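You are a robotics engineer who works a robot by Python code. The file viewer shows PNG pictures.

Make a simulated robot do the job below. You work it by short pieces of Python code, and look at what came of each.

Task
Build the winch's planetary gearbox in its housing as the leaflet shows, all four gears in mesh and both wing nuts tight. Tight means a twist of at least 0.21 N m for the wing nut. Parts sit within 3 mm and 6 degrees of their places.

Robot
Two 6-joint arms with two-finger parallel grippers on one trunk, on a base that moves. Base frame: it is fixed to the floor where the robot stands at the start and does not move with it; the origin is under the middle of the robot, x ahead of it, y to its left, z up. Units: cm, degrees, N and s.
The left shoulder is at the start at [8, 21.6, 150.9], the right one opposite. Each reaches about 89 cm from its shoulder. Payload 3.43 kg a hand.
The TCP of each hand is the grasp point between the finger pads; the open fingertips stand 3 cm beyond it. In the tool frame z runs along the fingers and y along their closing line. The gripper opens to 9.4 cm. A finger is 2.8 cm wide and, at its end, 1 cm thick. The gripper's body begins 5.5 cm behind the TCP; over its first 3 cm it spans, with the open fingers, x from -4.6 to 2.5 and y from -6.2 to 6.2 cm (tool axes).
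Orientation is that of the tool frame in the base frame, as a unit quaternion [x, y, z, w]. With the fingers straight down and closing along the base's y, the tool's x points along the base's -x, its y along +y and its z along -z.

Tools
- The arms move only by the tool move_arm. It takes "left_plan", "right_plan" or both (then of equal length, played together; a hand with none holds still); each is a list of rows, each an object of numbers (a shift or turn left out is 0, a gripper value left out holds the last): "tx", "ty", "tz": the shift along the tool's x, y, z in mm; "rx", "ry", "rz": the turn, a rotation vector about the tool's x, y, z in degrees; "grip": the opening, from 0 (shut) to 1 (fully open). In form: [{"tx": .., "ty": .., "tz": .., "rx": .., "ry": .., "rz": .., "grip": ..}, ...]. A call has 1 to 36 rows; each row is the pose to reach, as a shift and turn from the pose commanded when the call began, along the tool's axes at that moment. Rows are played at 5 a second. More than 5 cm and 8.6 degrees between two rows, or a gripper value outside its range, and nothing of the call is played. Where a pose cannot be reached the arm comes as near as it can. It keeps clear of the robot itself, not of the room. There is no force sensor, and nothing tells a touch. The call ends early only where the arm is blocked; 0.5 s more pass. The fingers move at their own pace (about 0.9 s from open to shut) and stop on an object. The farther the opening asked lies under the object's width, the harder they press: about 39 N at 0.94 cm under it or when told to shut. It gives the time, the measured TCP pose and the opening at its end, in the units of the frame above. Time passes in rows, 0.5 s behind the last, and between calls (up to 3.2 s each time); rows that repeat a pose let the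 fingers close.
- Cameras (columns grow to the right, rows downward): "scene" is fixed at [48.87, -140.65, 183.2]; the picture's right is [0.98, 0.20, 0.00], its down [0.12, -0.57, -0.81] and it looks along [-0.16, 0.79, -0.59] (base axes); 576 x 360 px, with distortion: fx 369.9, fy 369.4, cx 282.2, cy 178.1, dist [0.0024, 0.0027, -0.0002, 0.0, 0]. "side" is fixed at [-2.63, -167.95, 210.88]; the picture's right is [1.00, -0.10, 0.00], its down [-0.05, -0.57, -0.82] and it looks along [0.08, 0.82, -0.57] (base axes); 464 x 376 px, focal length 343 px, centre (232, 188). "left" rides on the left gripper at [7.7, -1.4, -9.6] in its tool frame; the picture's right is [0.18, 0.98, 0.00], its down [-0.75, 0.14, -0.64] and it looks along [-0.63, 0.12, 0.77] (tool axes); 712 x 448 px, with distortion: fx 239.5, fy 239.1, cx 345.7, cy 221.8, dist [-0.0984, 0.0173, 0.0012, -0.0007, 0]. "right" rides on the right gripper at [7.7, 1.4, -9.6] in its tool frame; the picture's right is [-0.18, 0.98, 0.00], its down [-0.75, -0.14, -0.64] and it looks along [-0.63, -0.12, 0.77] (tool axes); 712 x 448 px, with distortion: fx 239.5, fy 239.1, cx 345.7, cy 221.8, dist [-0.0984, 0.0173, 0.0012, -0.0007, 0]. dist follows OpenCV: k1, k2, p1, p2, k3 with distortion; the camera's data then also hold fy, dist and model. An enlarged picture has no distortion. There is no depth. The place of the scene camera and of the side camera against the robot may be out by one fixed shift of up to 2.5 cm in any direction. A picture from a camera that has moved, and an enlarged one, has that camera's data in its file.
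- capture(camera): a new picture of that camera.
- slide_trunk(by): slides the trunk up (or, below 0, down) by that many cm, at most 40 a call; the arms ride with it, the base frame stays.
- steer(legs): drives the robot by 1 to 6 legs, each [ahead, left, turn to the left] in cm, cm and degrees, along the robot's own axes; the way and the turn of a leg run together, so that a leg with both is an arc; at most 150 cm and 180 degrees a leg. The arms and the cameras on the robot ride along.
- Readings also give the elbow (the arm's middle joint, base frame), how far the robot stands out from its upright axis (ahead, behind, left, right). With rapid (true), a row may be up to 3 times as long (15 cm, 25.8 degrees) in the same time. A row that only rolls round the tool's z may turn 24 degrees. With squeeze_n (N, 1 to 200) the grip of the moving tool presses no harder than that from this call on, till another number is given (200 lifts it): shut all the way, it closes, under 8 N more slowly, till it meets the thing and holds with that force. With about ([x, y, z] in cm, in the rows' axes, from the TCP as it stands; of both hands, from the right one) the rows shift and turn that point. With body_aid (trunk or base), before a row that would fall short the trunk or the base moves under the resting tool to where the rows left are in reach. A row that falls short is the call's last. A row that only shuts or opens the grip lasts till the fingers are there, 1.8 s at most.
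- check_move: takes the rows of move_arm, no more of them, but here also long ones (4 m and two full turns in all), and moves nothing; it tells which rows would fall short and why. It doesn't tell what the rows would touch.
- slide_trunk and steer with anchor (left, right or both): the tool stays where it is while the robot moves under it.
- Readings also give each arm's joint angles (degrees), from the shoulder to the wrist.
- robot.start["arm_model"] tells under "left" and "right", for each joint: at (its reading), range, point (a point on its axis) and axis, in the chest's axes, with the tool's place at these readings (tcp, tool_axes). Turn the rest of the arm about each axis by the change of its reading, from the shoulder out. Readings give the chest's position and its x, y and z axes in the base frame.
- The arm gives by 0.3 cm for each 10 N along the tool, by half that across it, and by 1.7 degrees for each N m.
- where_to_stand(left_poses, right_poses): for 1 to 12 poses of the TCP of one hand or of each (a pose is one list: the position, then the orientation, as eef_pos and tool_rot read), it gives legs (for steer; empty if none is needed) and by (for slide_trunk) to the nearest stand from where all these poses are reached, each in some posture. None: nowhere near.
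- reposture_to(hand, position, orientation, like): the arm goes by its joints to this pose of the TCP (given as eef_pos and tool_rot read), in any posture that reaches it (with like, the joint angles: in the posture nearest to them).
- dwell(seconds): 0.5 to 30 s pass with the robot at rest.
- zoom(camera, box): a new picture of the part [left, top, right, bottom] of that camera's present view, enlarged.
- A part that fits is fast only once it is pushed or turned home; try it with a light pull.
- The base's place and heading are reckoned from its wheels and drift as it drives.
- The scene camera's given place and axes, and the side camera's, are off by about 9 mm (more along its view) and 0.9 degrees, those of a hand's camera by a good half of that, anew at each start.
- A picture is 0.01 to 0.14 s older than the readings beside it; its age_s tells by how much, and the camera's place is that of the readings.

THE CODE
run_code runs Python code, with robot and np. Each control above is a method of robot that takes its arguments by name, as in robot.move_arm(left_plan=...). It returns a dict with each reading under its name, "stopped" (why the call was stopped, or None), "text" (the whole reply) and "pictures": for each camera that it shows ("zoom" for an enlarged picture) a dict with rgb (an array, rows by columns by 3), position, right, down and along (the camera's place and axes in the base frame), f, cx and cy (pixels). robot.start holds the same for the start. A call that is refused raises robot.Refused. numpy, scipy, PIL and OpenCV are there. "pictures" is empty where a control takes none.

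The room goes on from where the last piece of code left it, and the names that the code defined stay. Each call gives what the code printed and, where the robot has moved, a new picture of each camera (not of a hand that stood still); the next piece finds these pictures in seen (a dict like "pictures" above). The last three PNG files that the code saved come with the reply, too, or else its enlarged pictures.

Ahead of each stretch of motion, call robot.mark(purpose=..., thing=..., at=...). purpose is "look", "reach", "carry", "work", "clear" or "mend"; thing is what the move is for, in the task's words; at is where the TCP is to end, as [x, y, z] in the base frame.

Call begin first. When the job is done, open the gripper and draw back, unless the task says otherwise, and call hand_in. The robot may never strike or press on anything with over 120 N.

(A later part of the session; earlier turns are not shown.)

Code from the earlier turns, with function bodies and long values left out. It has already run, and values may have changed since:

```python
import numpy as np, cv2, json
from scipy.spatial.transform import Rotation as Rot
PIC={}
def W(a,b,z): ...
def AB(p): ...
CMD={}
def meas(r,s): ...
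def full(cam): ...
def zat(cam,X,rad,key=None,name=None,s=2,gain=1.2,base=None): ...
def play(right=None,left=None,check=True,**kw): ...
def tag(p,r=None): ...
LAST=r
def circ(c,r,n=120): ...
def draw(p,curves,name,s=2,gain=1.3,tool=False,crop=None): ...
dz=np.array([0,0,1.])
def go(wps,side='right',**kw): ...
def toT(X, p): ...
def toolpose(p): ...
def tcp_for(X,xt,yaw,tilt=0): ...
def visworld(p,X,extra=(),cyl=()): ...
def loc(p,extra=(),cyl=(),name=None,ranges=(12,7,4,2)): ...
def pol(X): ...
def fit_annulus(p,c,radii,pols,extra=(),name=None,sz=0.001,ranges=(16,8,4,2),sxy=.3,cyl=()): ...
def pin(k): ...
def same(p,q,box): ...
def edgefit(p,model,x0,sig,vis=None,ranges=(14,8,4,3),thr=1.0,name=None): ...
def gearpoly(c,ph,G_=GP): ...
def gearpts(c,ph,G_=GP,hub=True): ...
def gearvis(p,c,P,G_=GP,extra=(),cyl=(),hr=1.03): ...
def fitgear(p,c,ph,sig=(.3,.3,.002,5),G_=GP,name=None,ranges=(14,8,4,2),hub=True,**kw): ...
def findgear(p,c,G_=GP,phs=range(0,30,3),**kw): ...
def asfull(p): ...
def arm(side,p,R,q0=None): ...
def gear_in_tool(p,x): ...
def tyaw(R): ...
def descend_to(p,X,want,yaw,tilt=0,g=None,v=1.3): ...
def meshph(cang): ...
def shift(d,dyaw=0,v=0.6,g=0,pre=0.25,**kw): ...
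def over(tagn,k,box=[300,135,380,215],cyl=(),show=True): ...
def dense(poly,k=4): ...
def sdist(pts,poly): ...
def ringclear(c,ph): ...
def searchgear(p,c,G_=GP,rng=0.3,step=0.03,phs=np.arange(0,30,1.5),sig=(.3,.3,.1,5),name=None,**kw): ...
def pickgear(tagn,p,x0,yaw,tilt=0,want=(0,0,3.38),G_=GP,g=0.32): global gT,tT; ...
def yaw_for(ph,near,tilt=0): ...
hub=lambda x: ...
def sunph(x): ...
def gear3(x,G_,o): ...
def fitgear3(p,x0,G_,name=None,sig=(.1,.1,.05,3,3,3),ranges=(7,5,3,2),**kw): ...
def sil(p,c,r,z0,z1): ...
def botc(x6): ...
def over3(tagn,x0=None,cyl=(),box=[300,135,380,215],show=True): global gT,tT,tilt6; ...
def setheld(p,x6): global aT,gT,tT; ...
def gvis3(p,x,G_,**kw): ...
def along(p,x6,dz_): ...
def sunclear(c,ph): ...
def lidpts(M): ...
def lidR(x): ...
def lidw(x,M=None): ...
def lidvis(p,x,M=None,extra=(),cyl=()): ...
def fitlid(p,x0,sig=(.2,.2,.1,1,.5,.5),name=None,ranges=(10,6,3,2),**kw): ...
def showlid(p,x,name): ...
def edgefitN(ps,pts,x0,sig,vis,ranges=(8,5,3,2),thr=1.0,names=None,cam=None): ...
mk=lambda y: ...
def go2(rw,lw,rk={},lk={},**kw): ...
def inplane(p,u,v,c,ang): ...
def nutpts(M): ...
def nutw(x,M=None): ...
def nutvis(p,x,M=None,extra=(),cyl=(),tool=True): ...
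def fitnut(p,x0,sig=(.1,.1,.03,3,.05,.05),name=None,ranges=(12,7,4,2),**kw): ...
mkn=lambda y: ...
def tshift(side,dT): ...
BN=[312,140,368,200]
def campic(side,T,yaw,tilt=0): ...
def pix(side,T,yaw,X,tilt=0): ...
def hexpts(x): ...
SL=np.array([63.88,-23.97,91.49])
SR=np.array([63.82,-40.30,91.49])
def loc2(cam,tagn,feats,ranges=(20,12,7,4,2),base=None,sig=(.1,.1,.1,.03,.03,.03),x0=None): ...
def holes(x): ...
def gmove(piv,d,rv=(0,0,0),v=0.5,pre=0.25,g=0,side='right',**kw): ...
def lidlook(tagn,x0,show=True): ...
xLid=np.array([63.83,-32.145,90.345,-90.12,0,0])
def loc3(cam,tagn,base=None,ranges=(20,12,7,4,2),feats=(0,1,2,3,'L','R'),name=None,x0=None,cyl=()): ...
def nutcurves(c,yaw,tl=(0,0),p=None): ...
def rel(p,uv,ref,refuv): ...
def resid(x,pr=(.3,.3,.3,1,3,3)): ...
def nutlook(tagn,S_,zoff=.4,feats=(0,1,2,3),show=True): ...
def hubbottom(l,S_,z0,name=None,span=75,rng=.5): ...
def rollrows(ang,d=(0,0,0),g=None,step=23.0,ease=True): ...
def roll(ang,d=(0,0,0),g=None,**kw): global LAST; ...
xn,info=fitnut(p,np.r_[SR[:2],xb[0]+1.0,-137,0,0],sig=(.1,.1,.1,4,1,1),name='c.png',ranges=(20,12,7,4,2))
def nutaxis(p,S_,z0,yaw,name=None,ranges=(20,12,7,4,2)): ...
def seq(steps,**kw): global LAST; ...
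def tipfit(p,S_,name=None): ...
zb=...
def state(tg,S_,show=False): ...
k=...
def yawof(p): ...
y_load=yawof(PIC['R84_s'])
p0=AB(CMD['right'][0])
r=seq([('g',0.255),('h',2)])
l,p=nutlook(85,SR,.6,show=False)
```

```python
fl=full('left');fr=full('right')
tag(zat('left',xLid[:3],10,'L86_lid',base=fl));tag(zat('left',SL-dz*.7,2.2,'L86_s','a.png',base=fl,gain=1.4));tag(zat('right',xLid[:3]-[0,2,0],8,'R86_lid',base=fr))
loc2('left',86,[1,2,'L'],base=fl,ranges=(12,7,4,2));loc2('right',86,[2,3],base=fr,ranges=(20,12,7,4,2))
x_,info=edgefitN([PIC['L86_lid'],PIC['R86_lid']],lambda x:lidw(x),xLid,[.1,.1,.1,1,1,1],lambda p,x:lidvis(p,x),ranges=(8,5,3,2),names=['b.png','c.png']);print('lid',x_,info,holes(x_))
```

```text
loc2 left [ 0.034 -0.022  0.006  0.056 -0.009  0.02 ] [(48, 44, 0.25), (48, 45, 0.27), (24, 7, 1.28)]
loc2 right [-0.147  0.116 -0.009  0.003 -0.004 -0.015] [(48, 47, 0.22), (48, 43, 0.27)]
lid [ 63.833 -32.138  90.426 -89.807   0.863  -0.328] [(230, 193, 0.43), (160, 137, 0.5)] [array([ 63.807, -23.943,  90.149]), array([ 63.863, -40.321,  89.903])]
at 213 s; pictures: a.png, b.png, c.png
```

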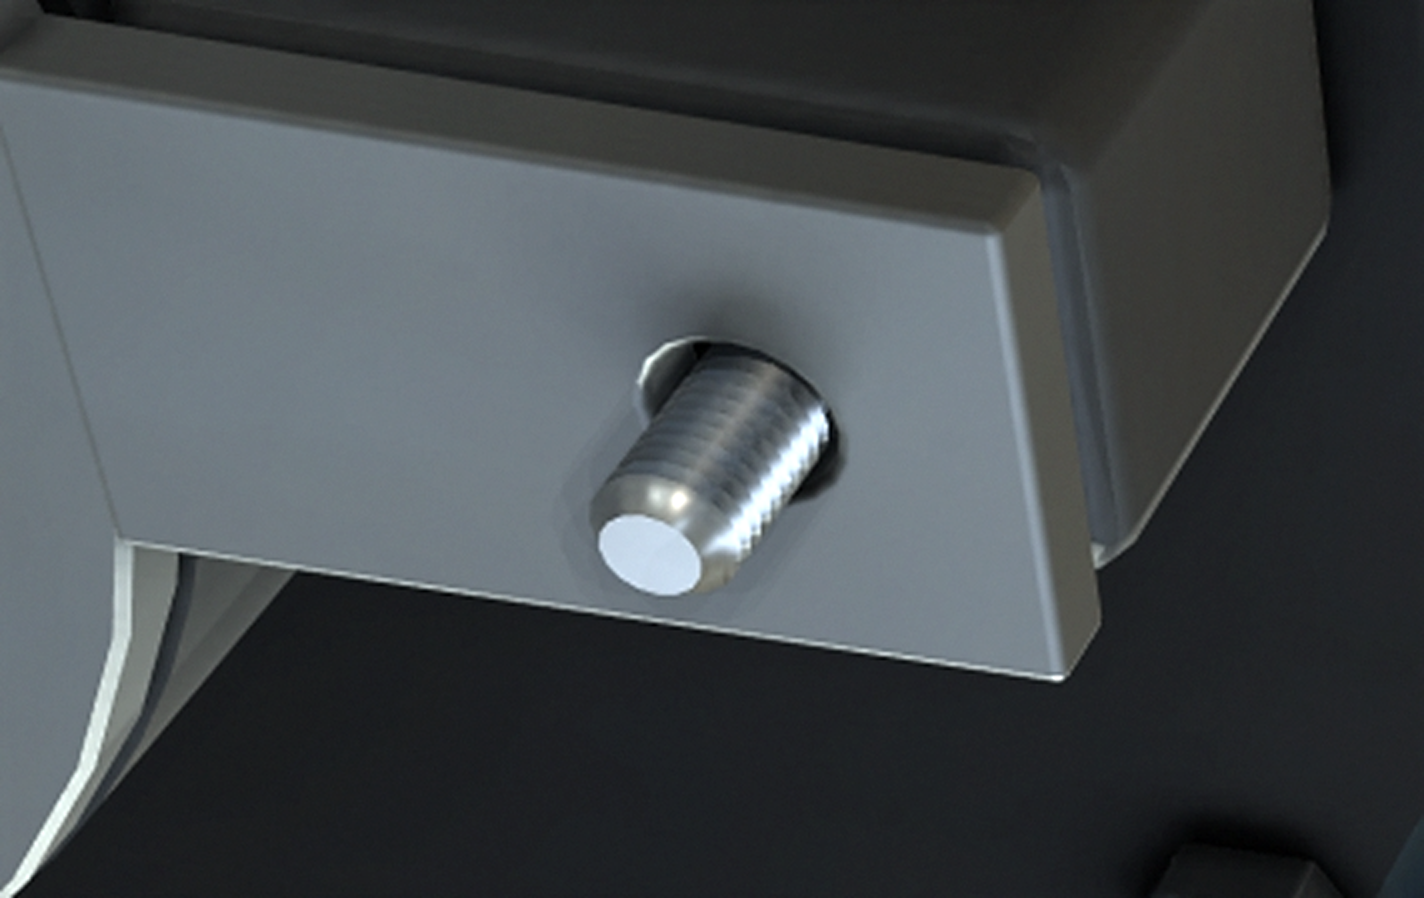

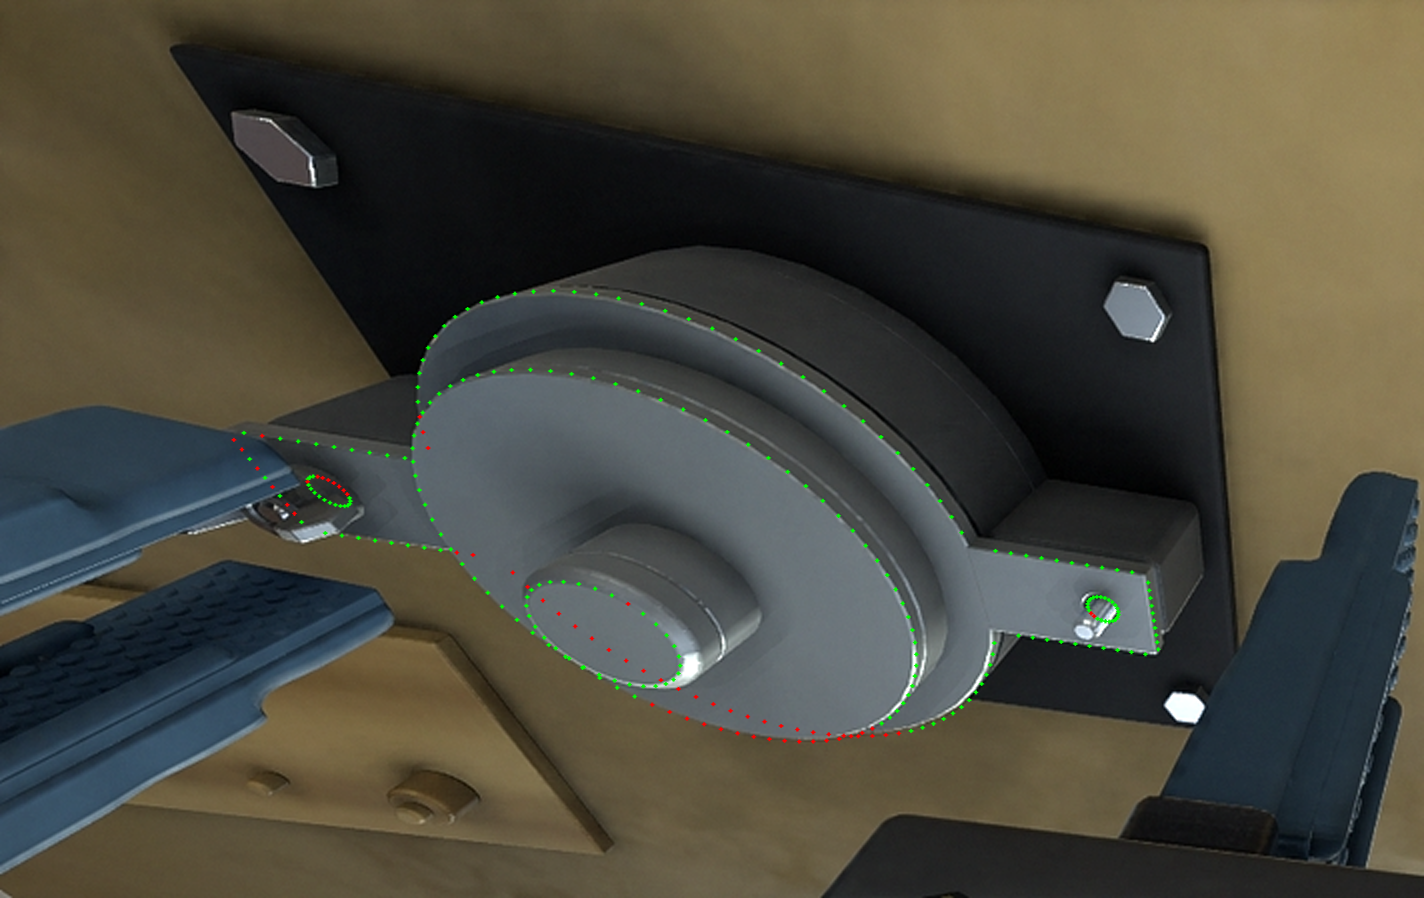

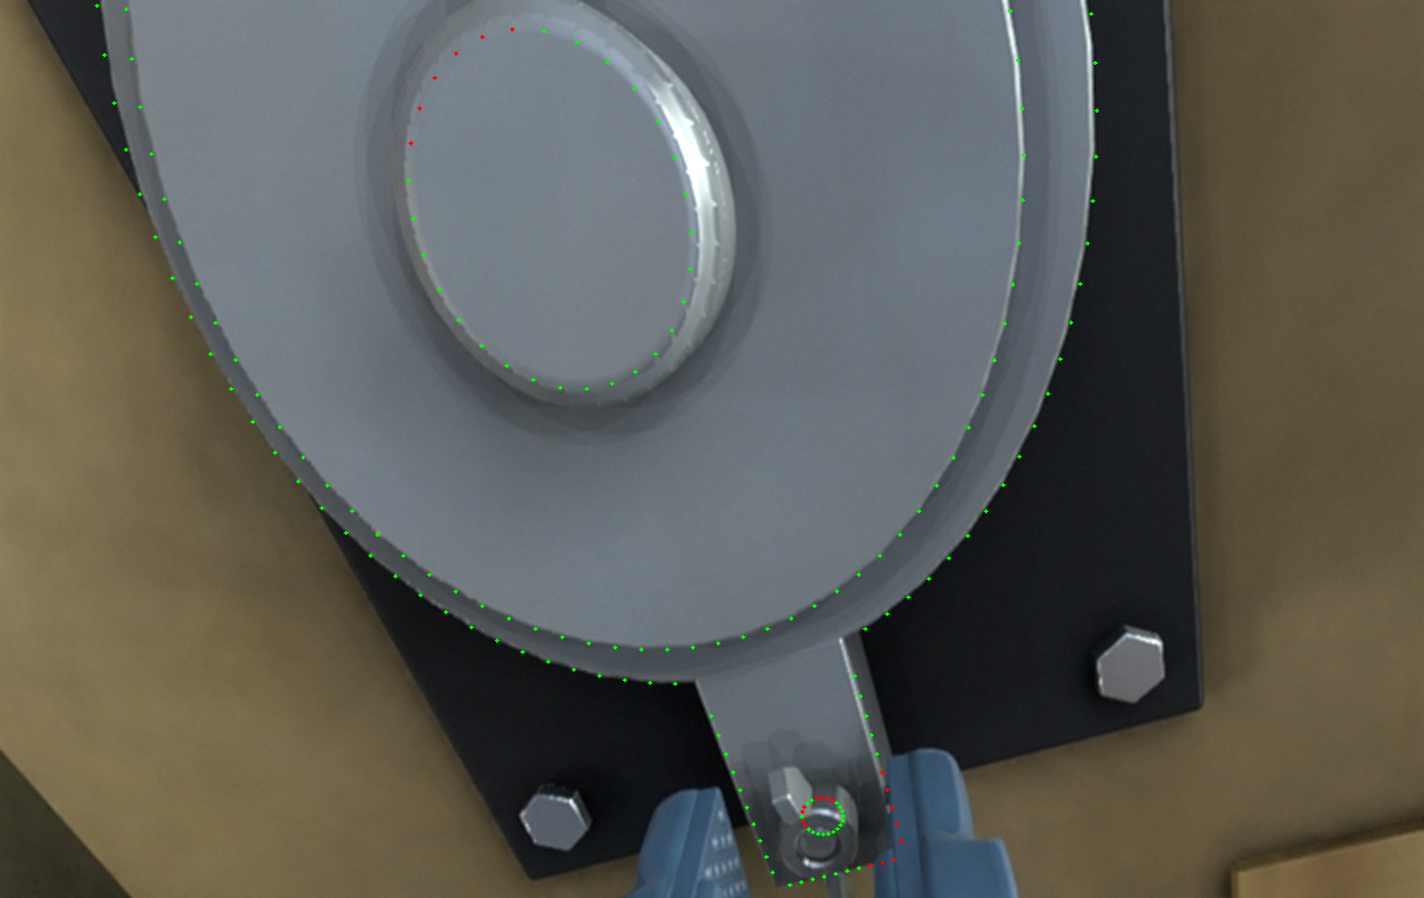

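```python
xLid0=xLid.copy();xLid=x_.copy()
N2=np.array([76.12,-59.97,87.62]);p0=AB(CMD['right'][0])
robot.mark(purpose='reach',thing='second wing nut',at=list(W(N2[0],N2[1],90.75)))
r=go2([((p0[0],p0[1],96.6),-95,0.255),((69,-48.5,96.8),-10,0.255),((N2[0]-.6,N2[1]+1,95.0),85,0.255),((N2[0],N2[1],93.3),96.6,0.255)],
      [((58,-2,98.5),0,0.42)],rk=dict(w=8.3))
p=tag(zat('right',N2,2.4,'R87_n'));xn,info=fitnut(p,np.r_[N2+[.08,-.1,0],96.6,0,0],sig=(.15,.15,.03,3,.05,.05),name='a.png',ranges=(25,14,7,4,2));print(xn,info,toT(xn[:3],p))
```

```text
Traceback (most recent call last):
  File "code124", line 4, in <module>
    r=go2([((p0[0],p0[1],96.6),-95,0.255),((69,-48.5,96.8),-10,0.255),((N2[0]-.6,N2[1]+1,95.0),85,0.255),((N2[0],N2[1],93.3),96.6,0.255)],
  File "code97", line 4, in go2
    return play(right=mkp('right',rw,rk,n),left=mkp('left',lw,lk,n),**kw)
  File "code13", line 9, in play
    if 'every row is in reach' not in c['text']: raise RuntimeError(c['text'])
                                                 ^^^^^^^^^^^^^^^^^^^^^^^^^^^^^
RuntimeError: right hand would fall short: row 27, 28, 29, 30, 31 (row 27: joint 6 at its end (1 is at the shoulder); short by 0.2 cm and 91.0 degrees; another posture of the arm reaches the last pose; with body_aid the robot looks for a place from which the rows are in reach)
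at 213 s; pictures: scene, side
```

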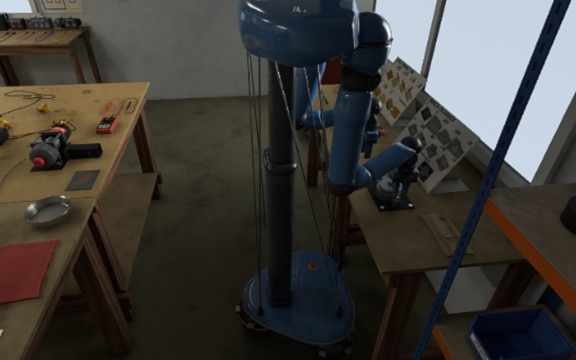

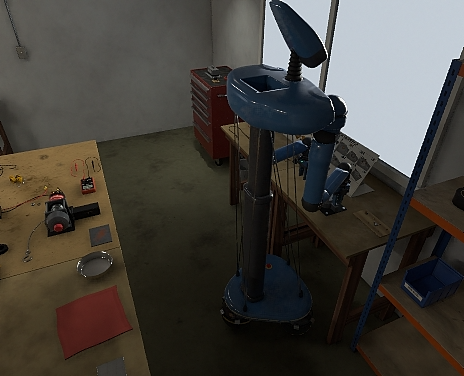

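```python
def rows_from(side,poses):
    p0,R0=CMD[side];rows=[];prev=np.zeros(3)
    for p_,R_,g in poses:
        t=R0.T@(p_-p0)*10;rv_=np.degrees(Rot.from_matrix(R0.T@R_).as_rotvec());n_=np.linalg.norm(rv_)
        if n_>1e-6:
            alt=rv_*(n_-360)/n_
            if np.linalg.norm(alt-prev)<np.linalg.norm(rv_-prev): rv_=alt
        prev=rv_;d=dict(tx=float(t[0]),ty=float(t[1]),tz=float(t[2]),rx=float(rv_[0]),ry=float(rv_[1]),rz=float(rv_[2]))
        if g is not None: d['grip']=float(g)
        rows.append(d)
    return rows
r=go2([((p0[0],p0[1],96.6),-95,0.255),((69,-48.5,96.8),-10,0.255),((N2[0]-.6,N2[1]+1,95.0),85,0.255),((N2[0],N2[1],93.3),96.6,0.255)],
      [((58,-2,98.5),0,0.42)],rk=dict(w=8.3))
p=tag(zat('right',N2,2.4,'R87_n'));xn,info=fitnut(p,np.r_[N2+[.08,-.1,0],96.6,0,0],sig=(.15,.15,.03,3,.05,.05),name='a.png',ranges=(25,14,7,4,2));print(xn,info,toT(xn[:3],p))
```

```text
right t 219.4 ab [ 76.27 -59.9   93.26] yaw 96.64 err [ 0.15  0.07 -0.04] [0.38 0.16 0.04] grip 2.46 q [11.7, 6.1, 0.0, 95.4, 0.3, -101.5, -107.9] chest 146.73 stop None
left t 219.4 ab [58.07 -2.13 98.65] yaw 0.02 err [ 0.07 -0.13  0.15] [-0.02  0.11  0.02] grip 3.92 q [18.4, -20.0, 0.0, 130.6, -0.1, -110.7, -19.0] chest 146.73 stop None
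[ 76.061 -59.869  87.626  97.026   0.011  -0.002] [(108, 98, 0.21)] [0.076 0.003 5.672]
at 219 s; pictures: scene, right, left, side, a.png
```

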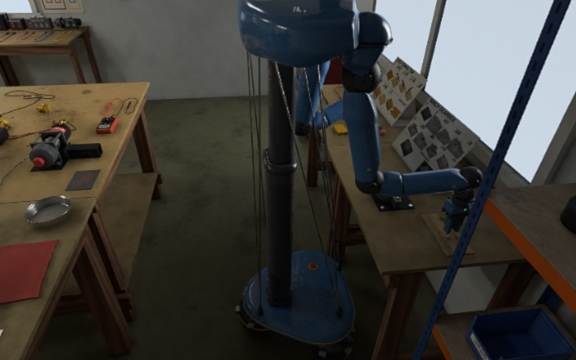

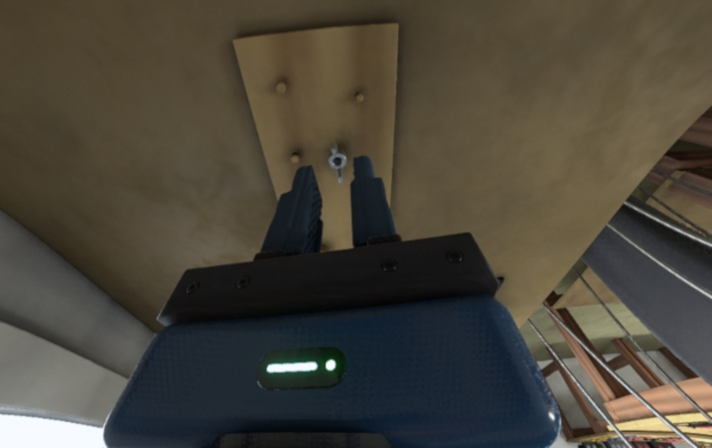

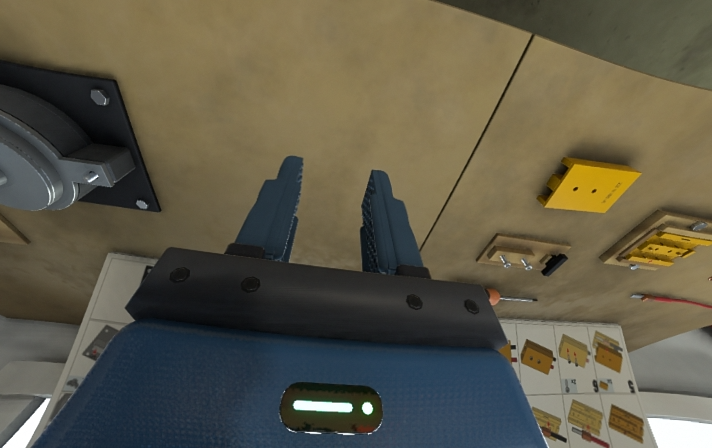

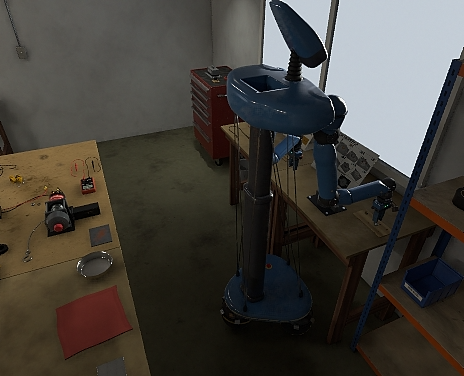

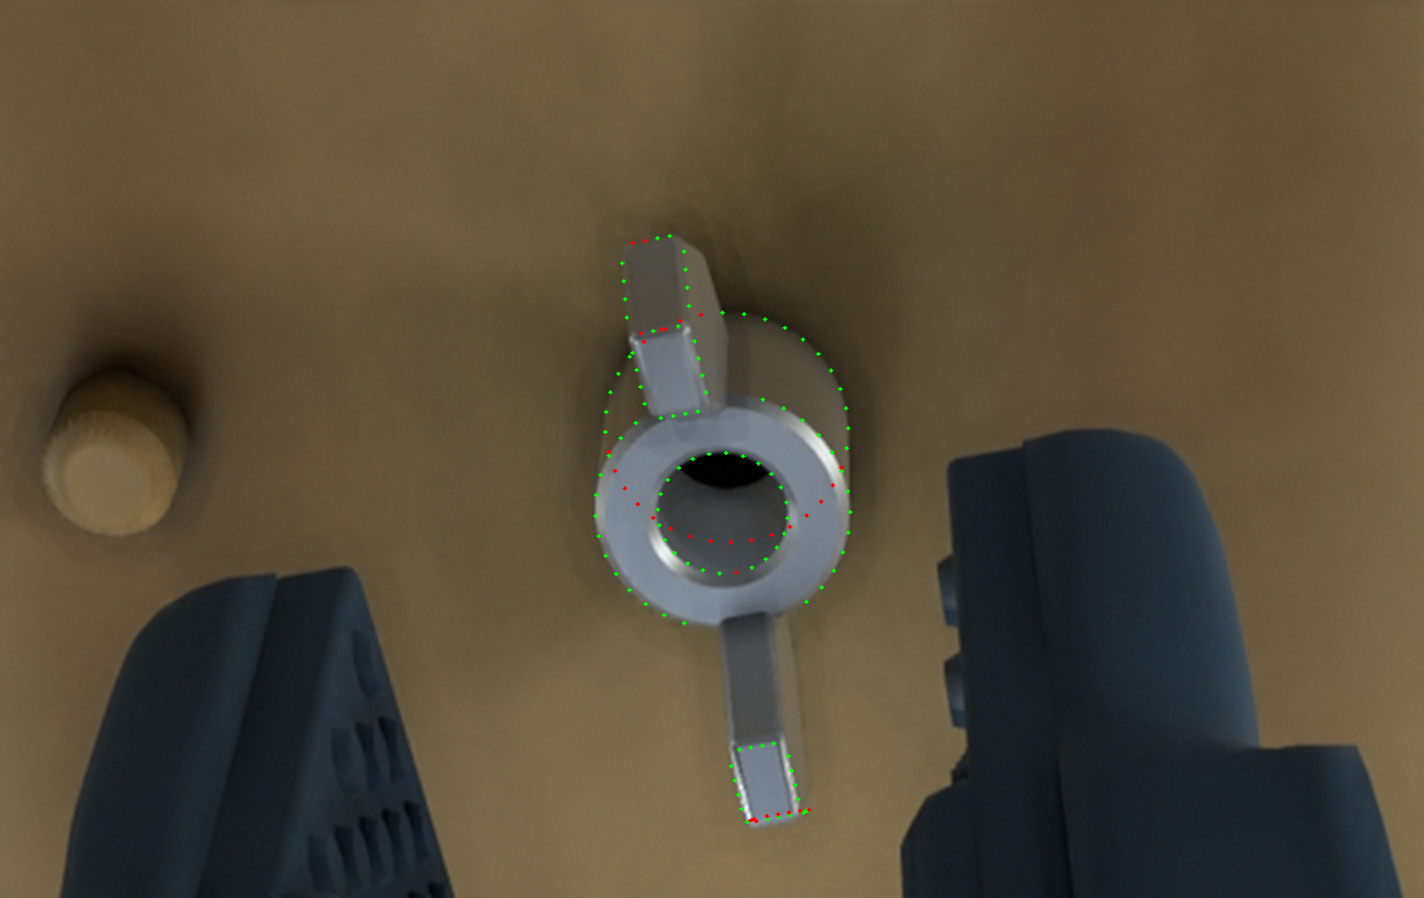

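```python
TR=tshift('right',[0.06,-0.02,5.672-3.2]);r=go([(TR,96.9,0.2)],v=1.2)
p=tag(dict(robot.zoom(camera='right',box=BN)['pictures']['zoom'],cam='right',s=2));PIC['R88_n']=p
P,R=toolpose(p);xn,info=fitnut(p,np.r_[P+R@np.array([0,0,3.2]),97,0,0],sig=(.1,.1,.15,2,.05,.05),name='b.png',ranges=(20,12,7,4,2));t_=toT(xn[:3],p);print(xn,info,t_)
assert abs(t_[0])<.15 and abs(t_[1])<.2 and 3.08<t_[2]<3.35
pr_=CMD['right'][0]+CMD['right'][1]@np.array([.6*t_[0]*(abs(t_[0])>.06),.6*t_[1]*(abs(t_[1])>.06),0]);Rr_=CMD['right'][1].copy()
r=play(right=[(pr_,Rr_,0.0)]*4,check=False,squeeze_n=200)
p=tag(dict(robot.zoom(camera='right',box=BN)['pictures']['zoom'],cam='right',s=2));PIC['R89_n']=p
P,R=toolpose(p);draw(p,nutcurves(P+R@np.array([0,0,t_[2]]),97),'a.png',gain=1.6)
```

```text
right t 221.0 ab [ 76.18 -60.08  90.84] yaw 96.64 err [ 0.03 -0.05  0.01] [ 0.28  0.23 -0.26] grip 2.46 q [11.8, 6.0, 0.0, 91.1, 0.3, -97.3, -108.1] chest 146.72 stop None
[ 76.182 -60.078  87.651  96.497   0.001  -0.005] [(84, 74, 0.29)] [-0.039  0.005  3.226]
right t 222.1 ab [ 76.19 -60.08  90.81] yaw 96.64 err [ 0.04 -0.05 -0.02] [ 0.28  0.23 -0.26] grip 0.21 q [11.8, 6.1, 0.0, 91.1, 0.3, -97.2, -108.1] chest 146.73 stop None
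at 222 s; pictures: scene, right, side, b.png, a.png
```

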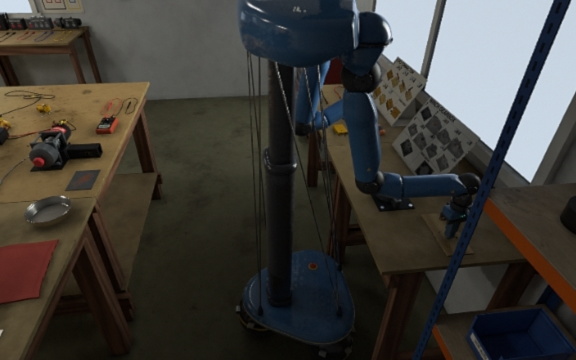

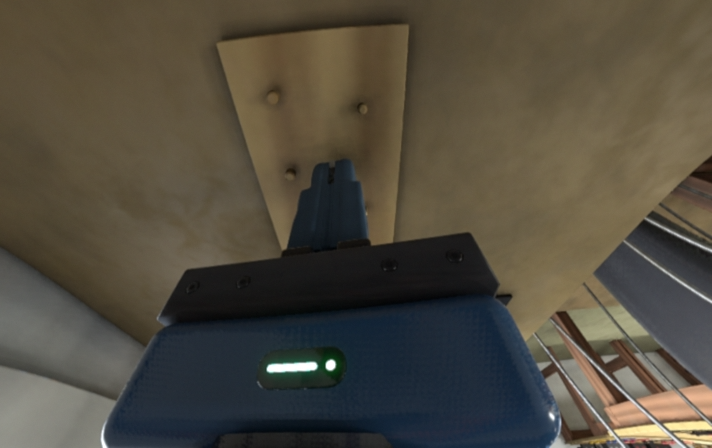

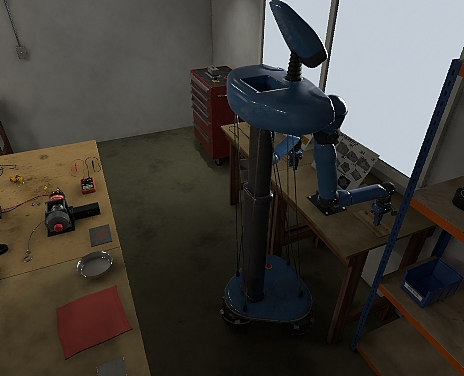

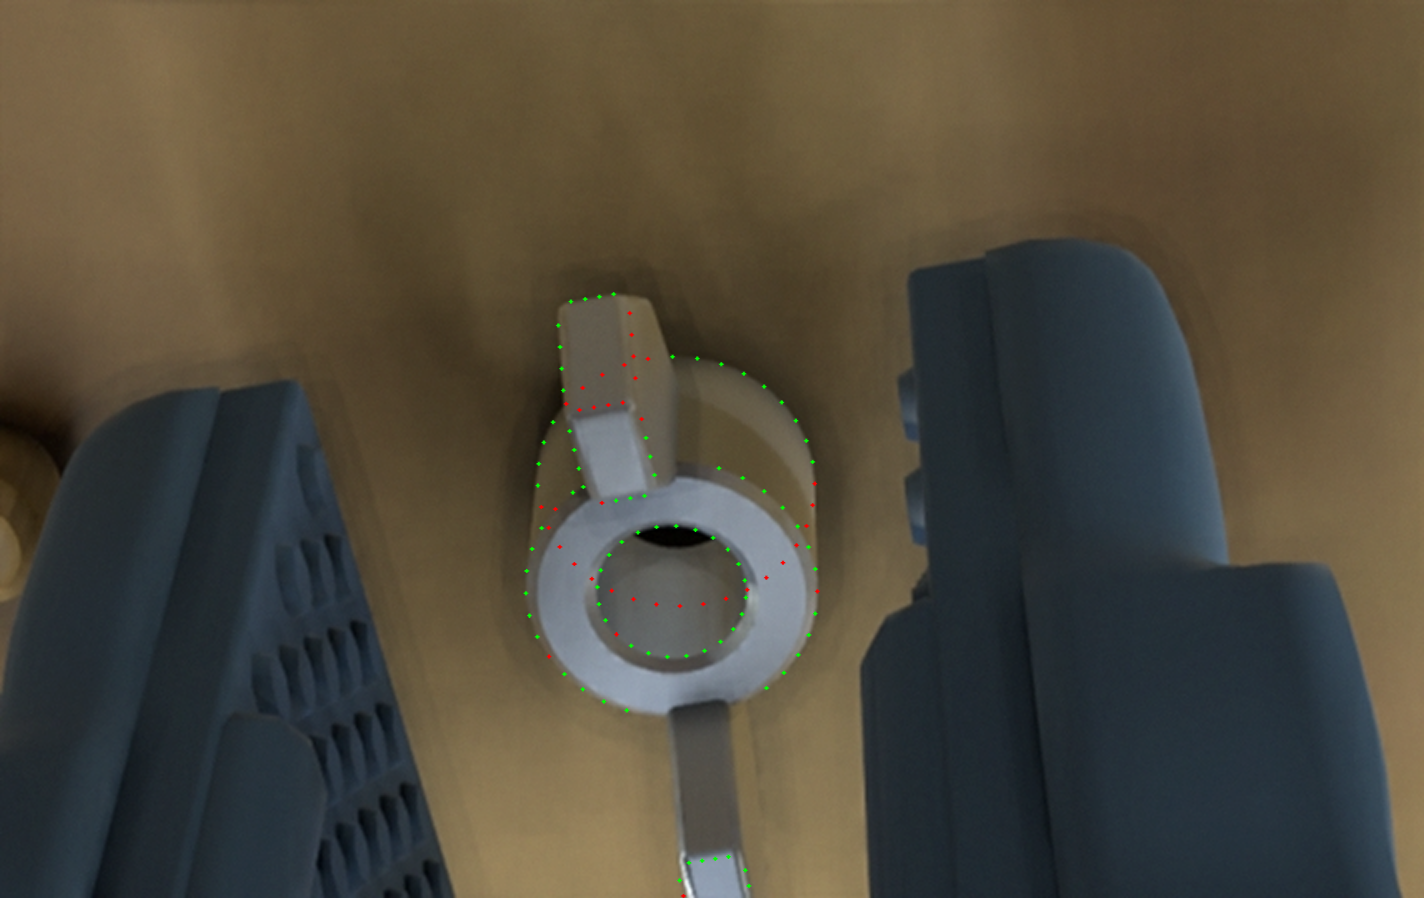

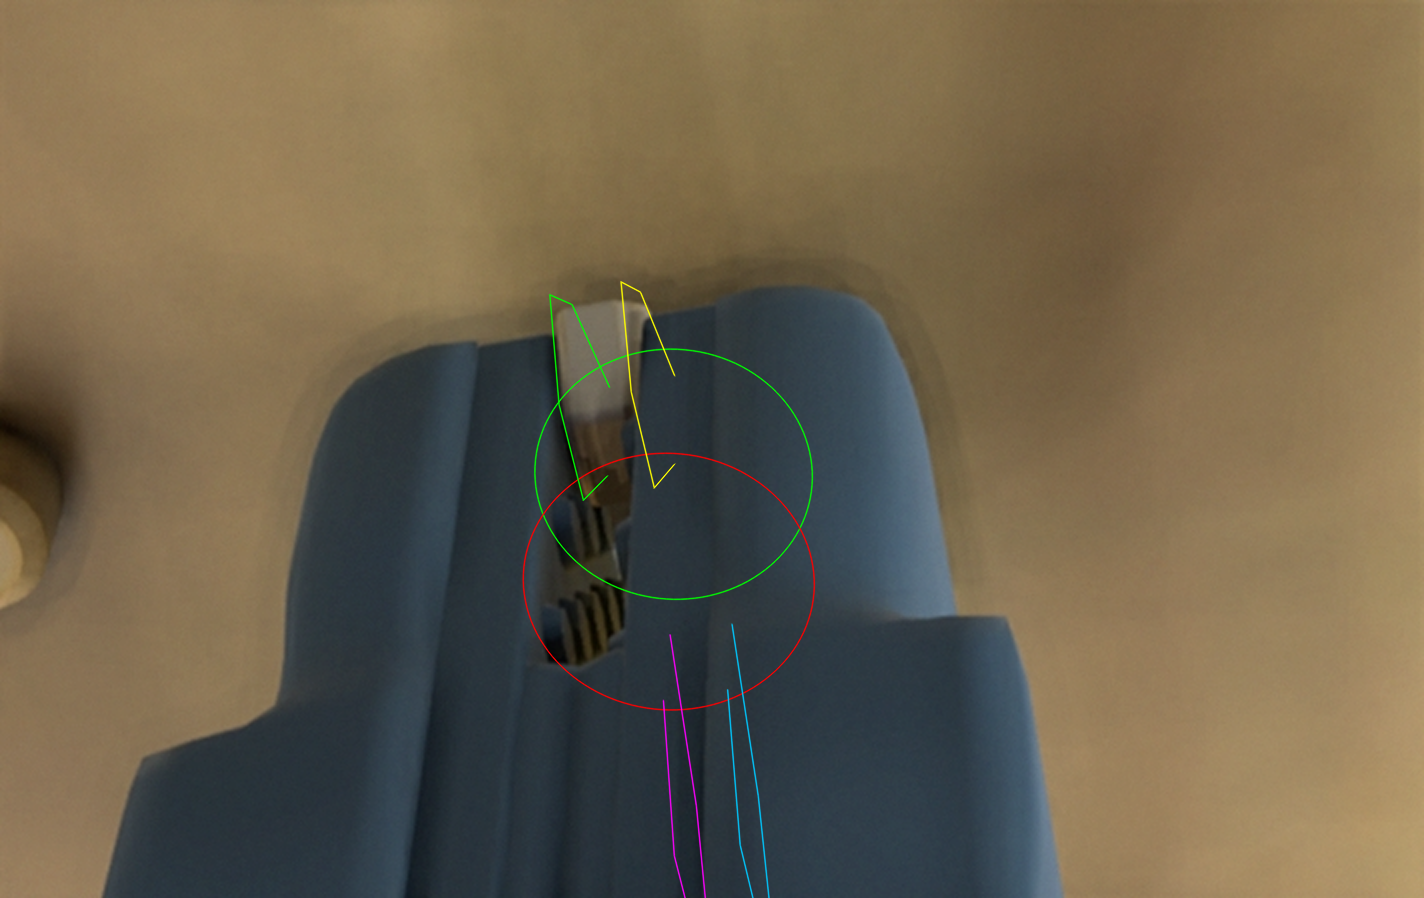

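```python
nT=np.array([-0.02,0,3.08]);yn=211;T=tcp_for([*SL[:2],91.85+1.0],nT,yn);p0=AB(CMD['right'][0])
robot.mark(purpose='carry',thing='second wing nut',at=list(W(T[0],T[1],94.9)))
r=go([((p0[0],p0[1],94.0),96.9,0),((73,-46,96.9),135,0),((69.5,-30,97.0),185,0),((T[0]+.3,T[1]-.2,96.8),yn,0),(T,yn,0)],w=7.5,blend=1.3)
l,p=nutlook(90,SL,.6,show=False,feats=(0,1,2,3));loc3('left',90,feats=(0,1,'L'))
P,R=toolpose(p);c=P+R@nT;print('nut',c,'offset',SL[:2]-c[:2])
draw(l,nutcurves(c,yn)+[circ(SL,.2)],'a.png',gain=1.4);draw(p,nutcurves(c,yn)+[circ(SL*[1,1,0]+90.55*dz,.3)],'c.png',gain=1.4)
```

```text
right t 227.1 ab [ 64.08 -23.92  96.02] yaw -148.77 err [0.18 0.03 0.09] [ 0.26 -0.01  0.23] grip 0.22 q [-46.6, 5.7, 0.0, 100.9, 0.0, -106.4, -164.1] chest 146.73 stop None
loc3 right [-0.134 -0.033  0.031 -0.046 -0.012 -0.1  ] [(0, (33, 21, 0.57)), (3, (44, 37, 0.25)), ('lid', (92, 67, 0.54))]
tool [ 63.845 -23.983  95.996] true-cmd [-0.052 -0.024  0.066] yaw -149.03
loc3 left [-0.151 -0.116  0.247 -0.007 -0.054 -0.069] [(0, (48, 43, 0.25)), (1, (48, 45, 0.29)), ('L', (10, 7, 0.78)), ('lid', (47, 37, 0.48))]
nut [ 63.835 -23.982  92.916] offset [0.045 0.012]
at 227 s; pictures: scene, right, side, a.png, c.png
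```

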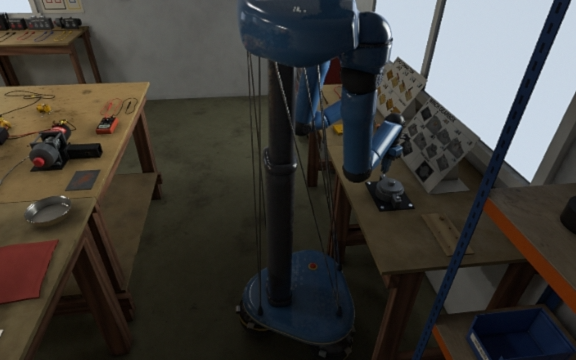

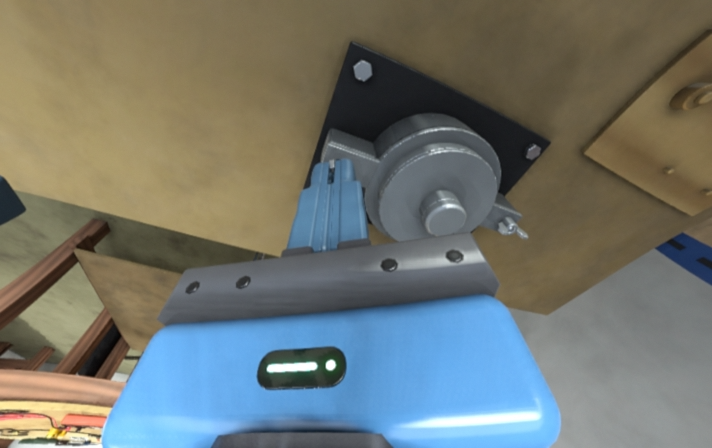

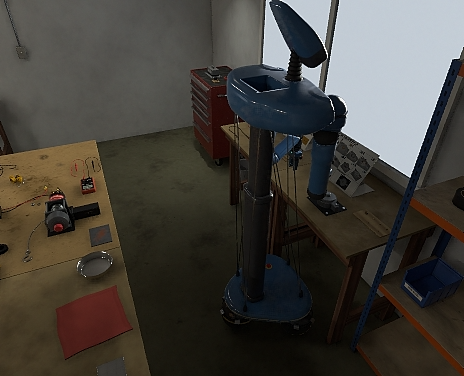

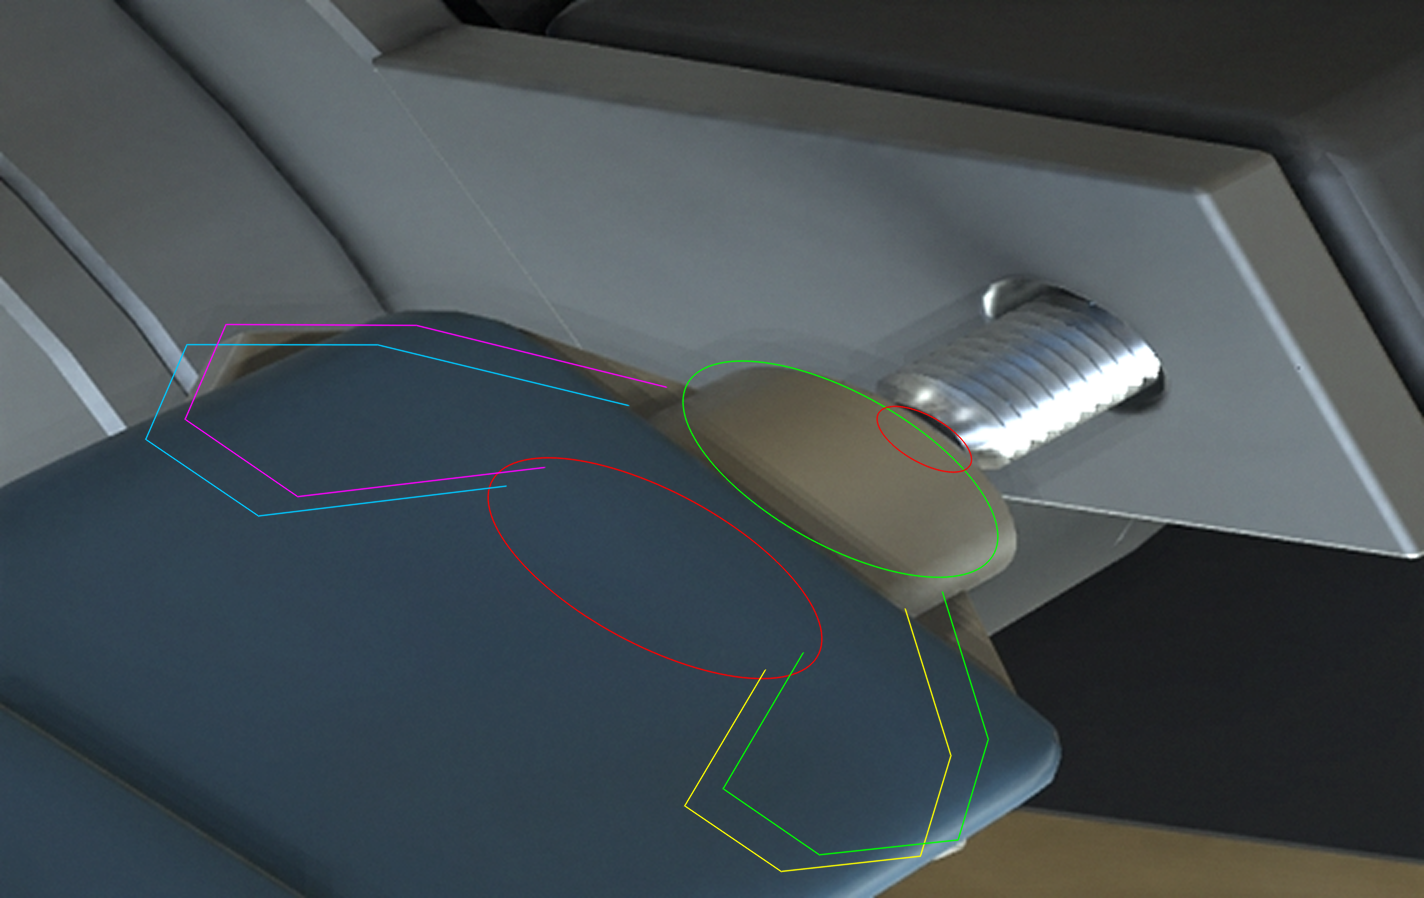

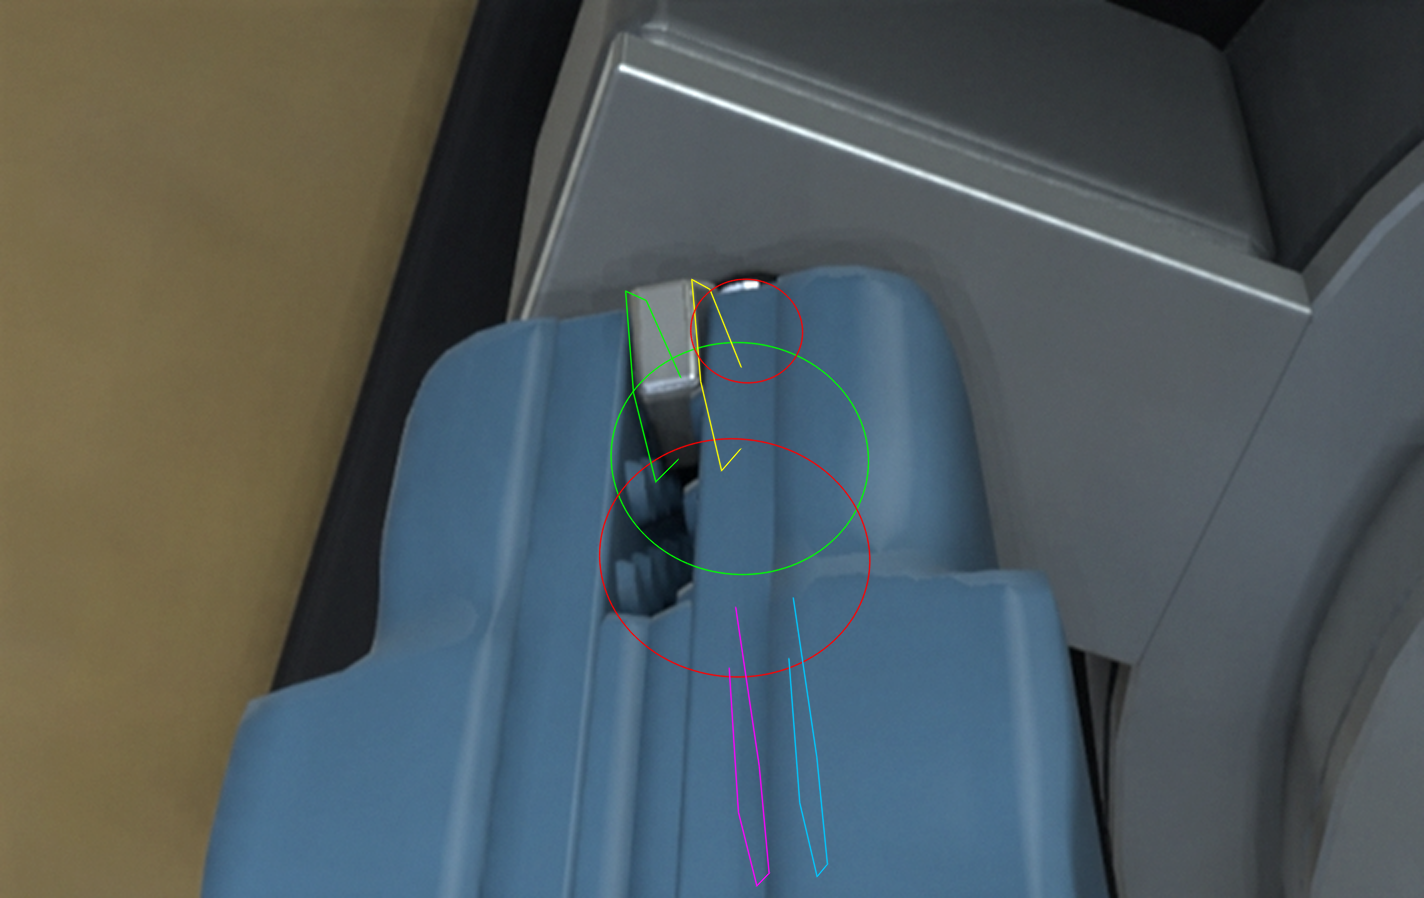

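```python
gmove(c,[-0.005,-0.01,-1.15],pre=0.2,v=0.4)
l,p=nutlook(91,SL,.6,show=False);loc3('left',91,feats=(0,1));xb=hubbottom(l,SL,90.85,'a.png',rng=.3)
```

```text
right t 228.2 ab [ 63.9  -23.94  94.9 ] yaw -148.93 err [0.   0.03 0.12] [-0.05  0.1   0.07] grip 0.21 q [-46.5, 5.5, 0.0, 99.3, 0.1, -104.7, -164.1] chest 146.73 stop None
loc3 right [-0.032  0.046  0.014 -0.021 -0.017 -0.012] [(0, (48, 26, 0.9)), (3, (45, 42, 0.23)), ('lid', (82, 76, 0.46))]
tool [ 63.854 -23.995  95.001] true-cmd [-0.038 -0.025  0.221] yaw -148.85
loc3 left [-0.141 -0.109  0.246 -0.007 -0.048 -0.067] [(0, (48, 45, 0.26)), (1, (47, 44, 0.29)), ('lid', (37, 32, 0.26))]
hub bottom z 90.858 across 0.025 [-0.84 -0.54  0.  ] [(50, 48, 0.17)]
at 228 s; pictures: scene, right, side, a.png
```

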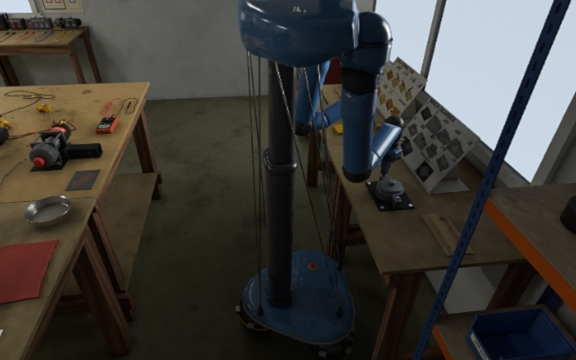

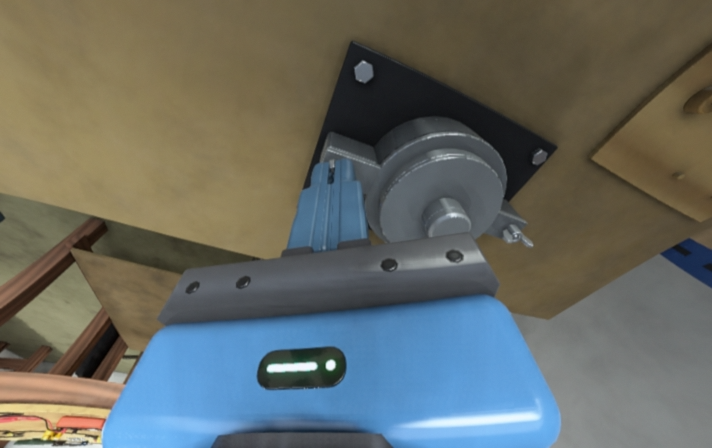

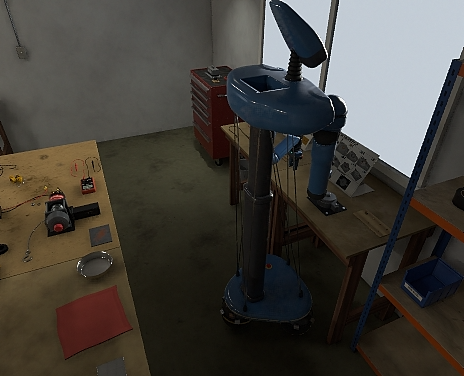

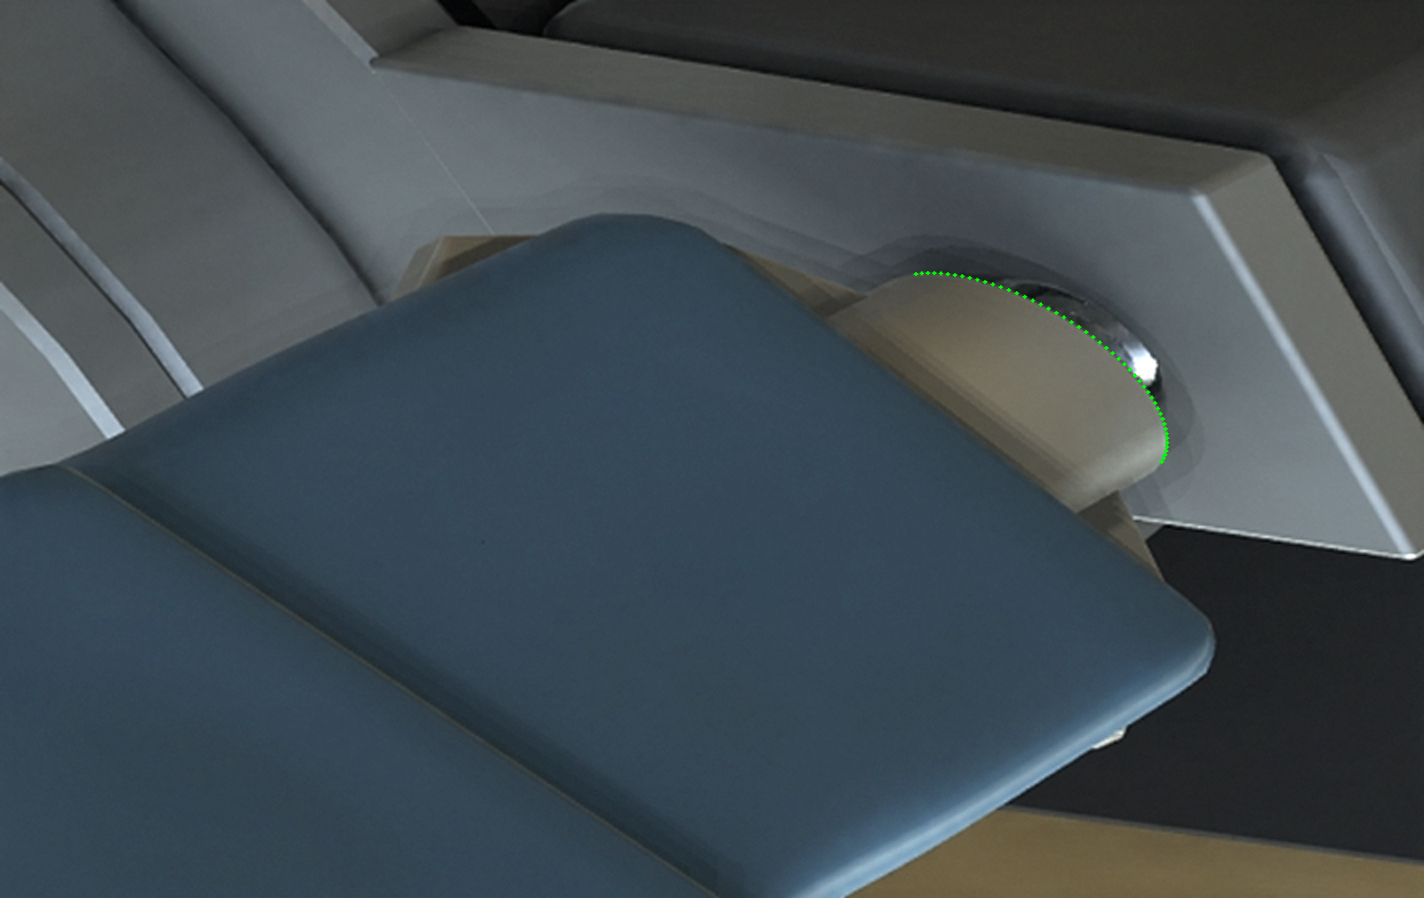

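```python
robot.mark(purpose='work',thing='second wing nut',at=list(W(SL[0],SL[1],94.55)))
r=seq([('r',327,(0.01,0.01,0),23.5)],squeeze_n=14)
l,p=nutlook(92,SL,.6,show=False);loc3('left',92,feats=(0,1));xb=hubbottom(l,SL,90.77,'b.png',rng=.13);zb=xb[0]
assert 90.72<zb<90.81 and r['right_grip_width']<.3
r=seq([('g',0.42),('r',-329,(0,0,-0.02),23.5),('g',0),('h',1),('r',329,(0,0,-0.09),23.5)],squeeze_n=14)
l,p=nutlook(93,SL,.6,show=True);loc3('left',93,feats=(0,1));xb=hubbottom(l,SL,zb-.1,'a.png',rng=.13);zb=xb[0]
```

```text
right t 231.6 ab [ 63.98 -23.91  94.91] yaw -116.05 err [0.08 0.05 0.13] [ 0.22 -0.26 -0.05] grip 0.25 q [-46.6, 5.4, 0.0, 99.3, 0.0, -104.4, 163.1] chest 146.73 stop None
loc3 right [-0.074  0.065  0.009  0.002 -0.001  0.034] [(0, (48, 46, 0.22)), (1, (40, 39, 0.3)), ('lid', (33, 27, 0.39))]
tool [ 63.884 -23.966  94.927] true-cmd [-0.018 -0.006  0.147] yaw -116.0
loc3 left [-0.165 -0.104  0.262 -0.006 -0.054 -0.075] [(0, (48, 44, 0.26)), (1, (47, 44, 0.31)), ('lid', (44, 38, 0.25))]
hub bottom z 90.769 across 0.025 [-0.84 -0.54  0.  ] [(50, 49, 0.16)]
right t 242.1 ab [ 64.   -23.9   94.58] yaw -116.14 err [ 0.1   0.06 -0.09] [ 0.27  0.39 -0.14] grip 0.25 q [-46.4, 5.4, 0.0, 99.0, 0.4, -104.3, 163.1] chest 146.73 stop None
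loc3 right [-0.033  0.004  0.05   0.     0.02   0.088] [(0, (48, 45, 0.37)), (1, (36, 25, 0.53)), ('lid', (32, 28, 0.4))]
tool [ 63.91  -23.933  94.802] true-cmd [0.008 0.027 0.132] yaw -116.04
loc3 left [-0.156 -0.11   0.254 -0.005 -0.052 -0.07 ] [(0, (48, 43, 0.28)), (1, (46, 44, 0.32)), ('lid', (40, 32, 0.47))]
hub bottom z 90.671 across 0.023 [-0.84 -0.54  0.  ] [(50, 50, 0.06)]
at 242 s; pictures: scene, right, side, b.png, c.png, a.png
```

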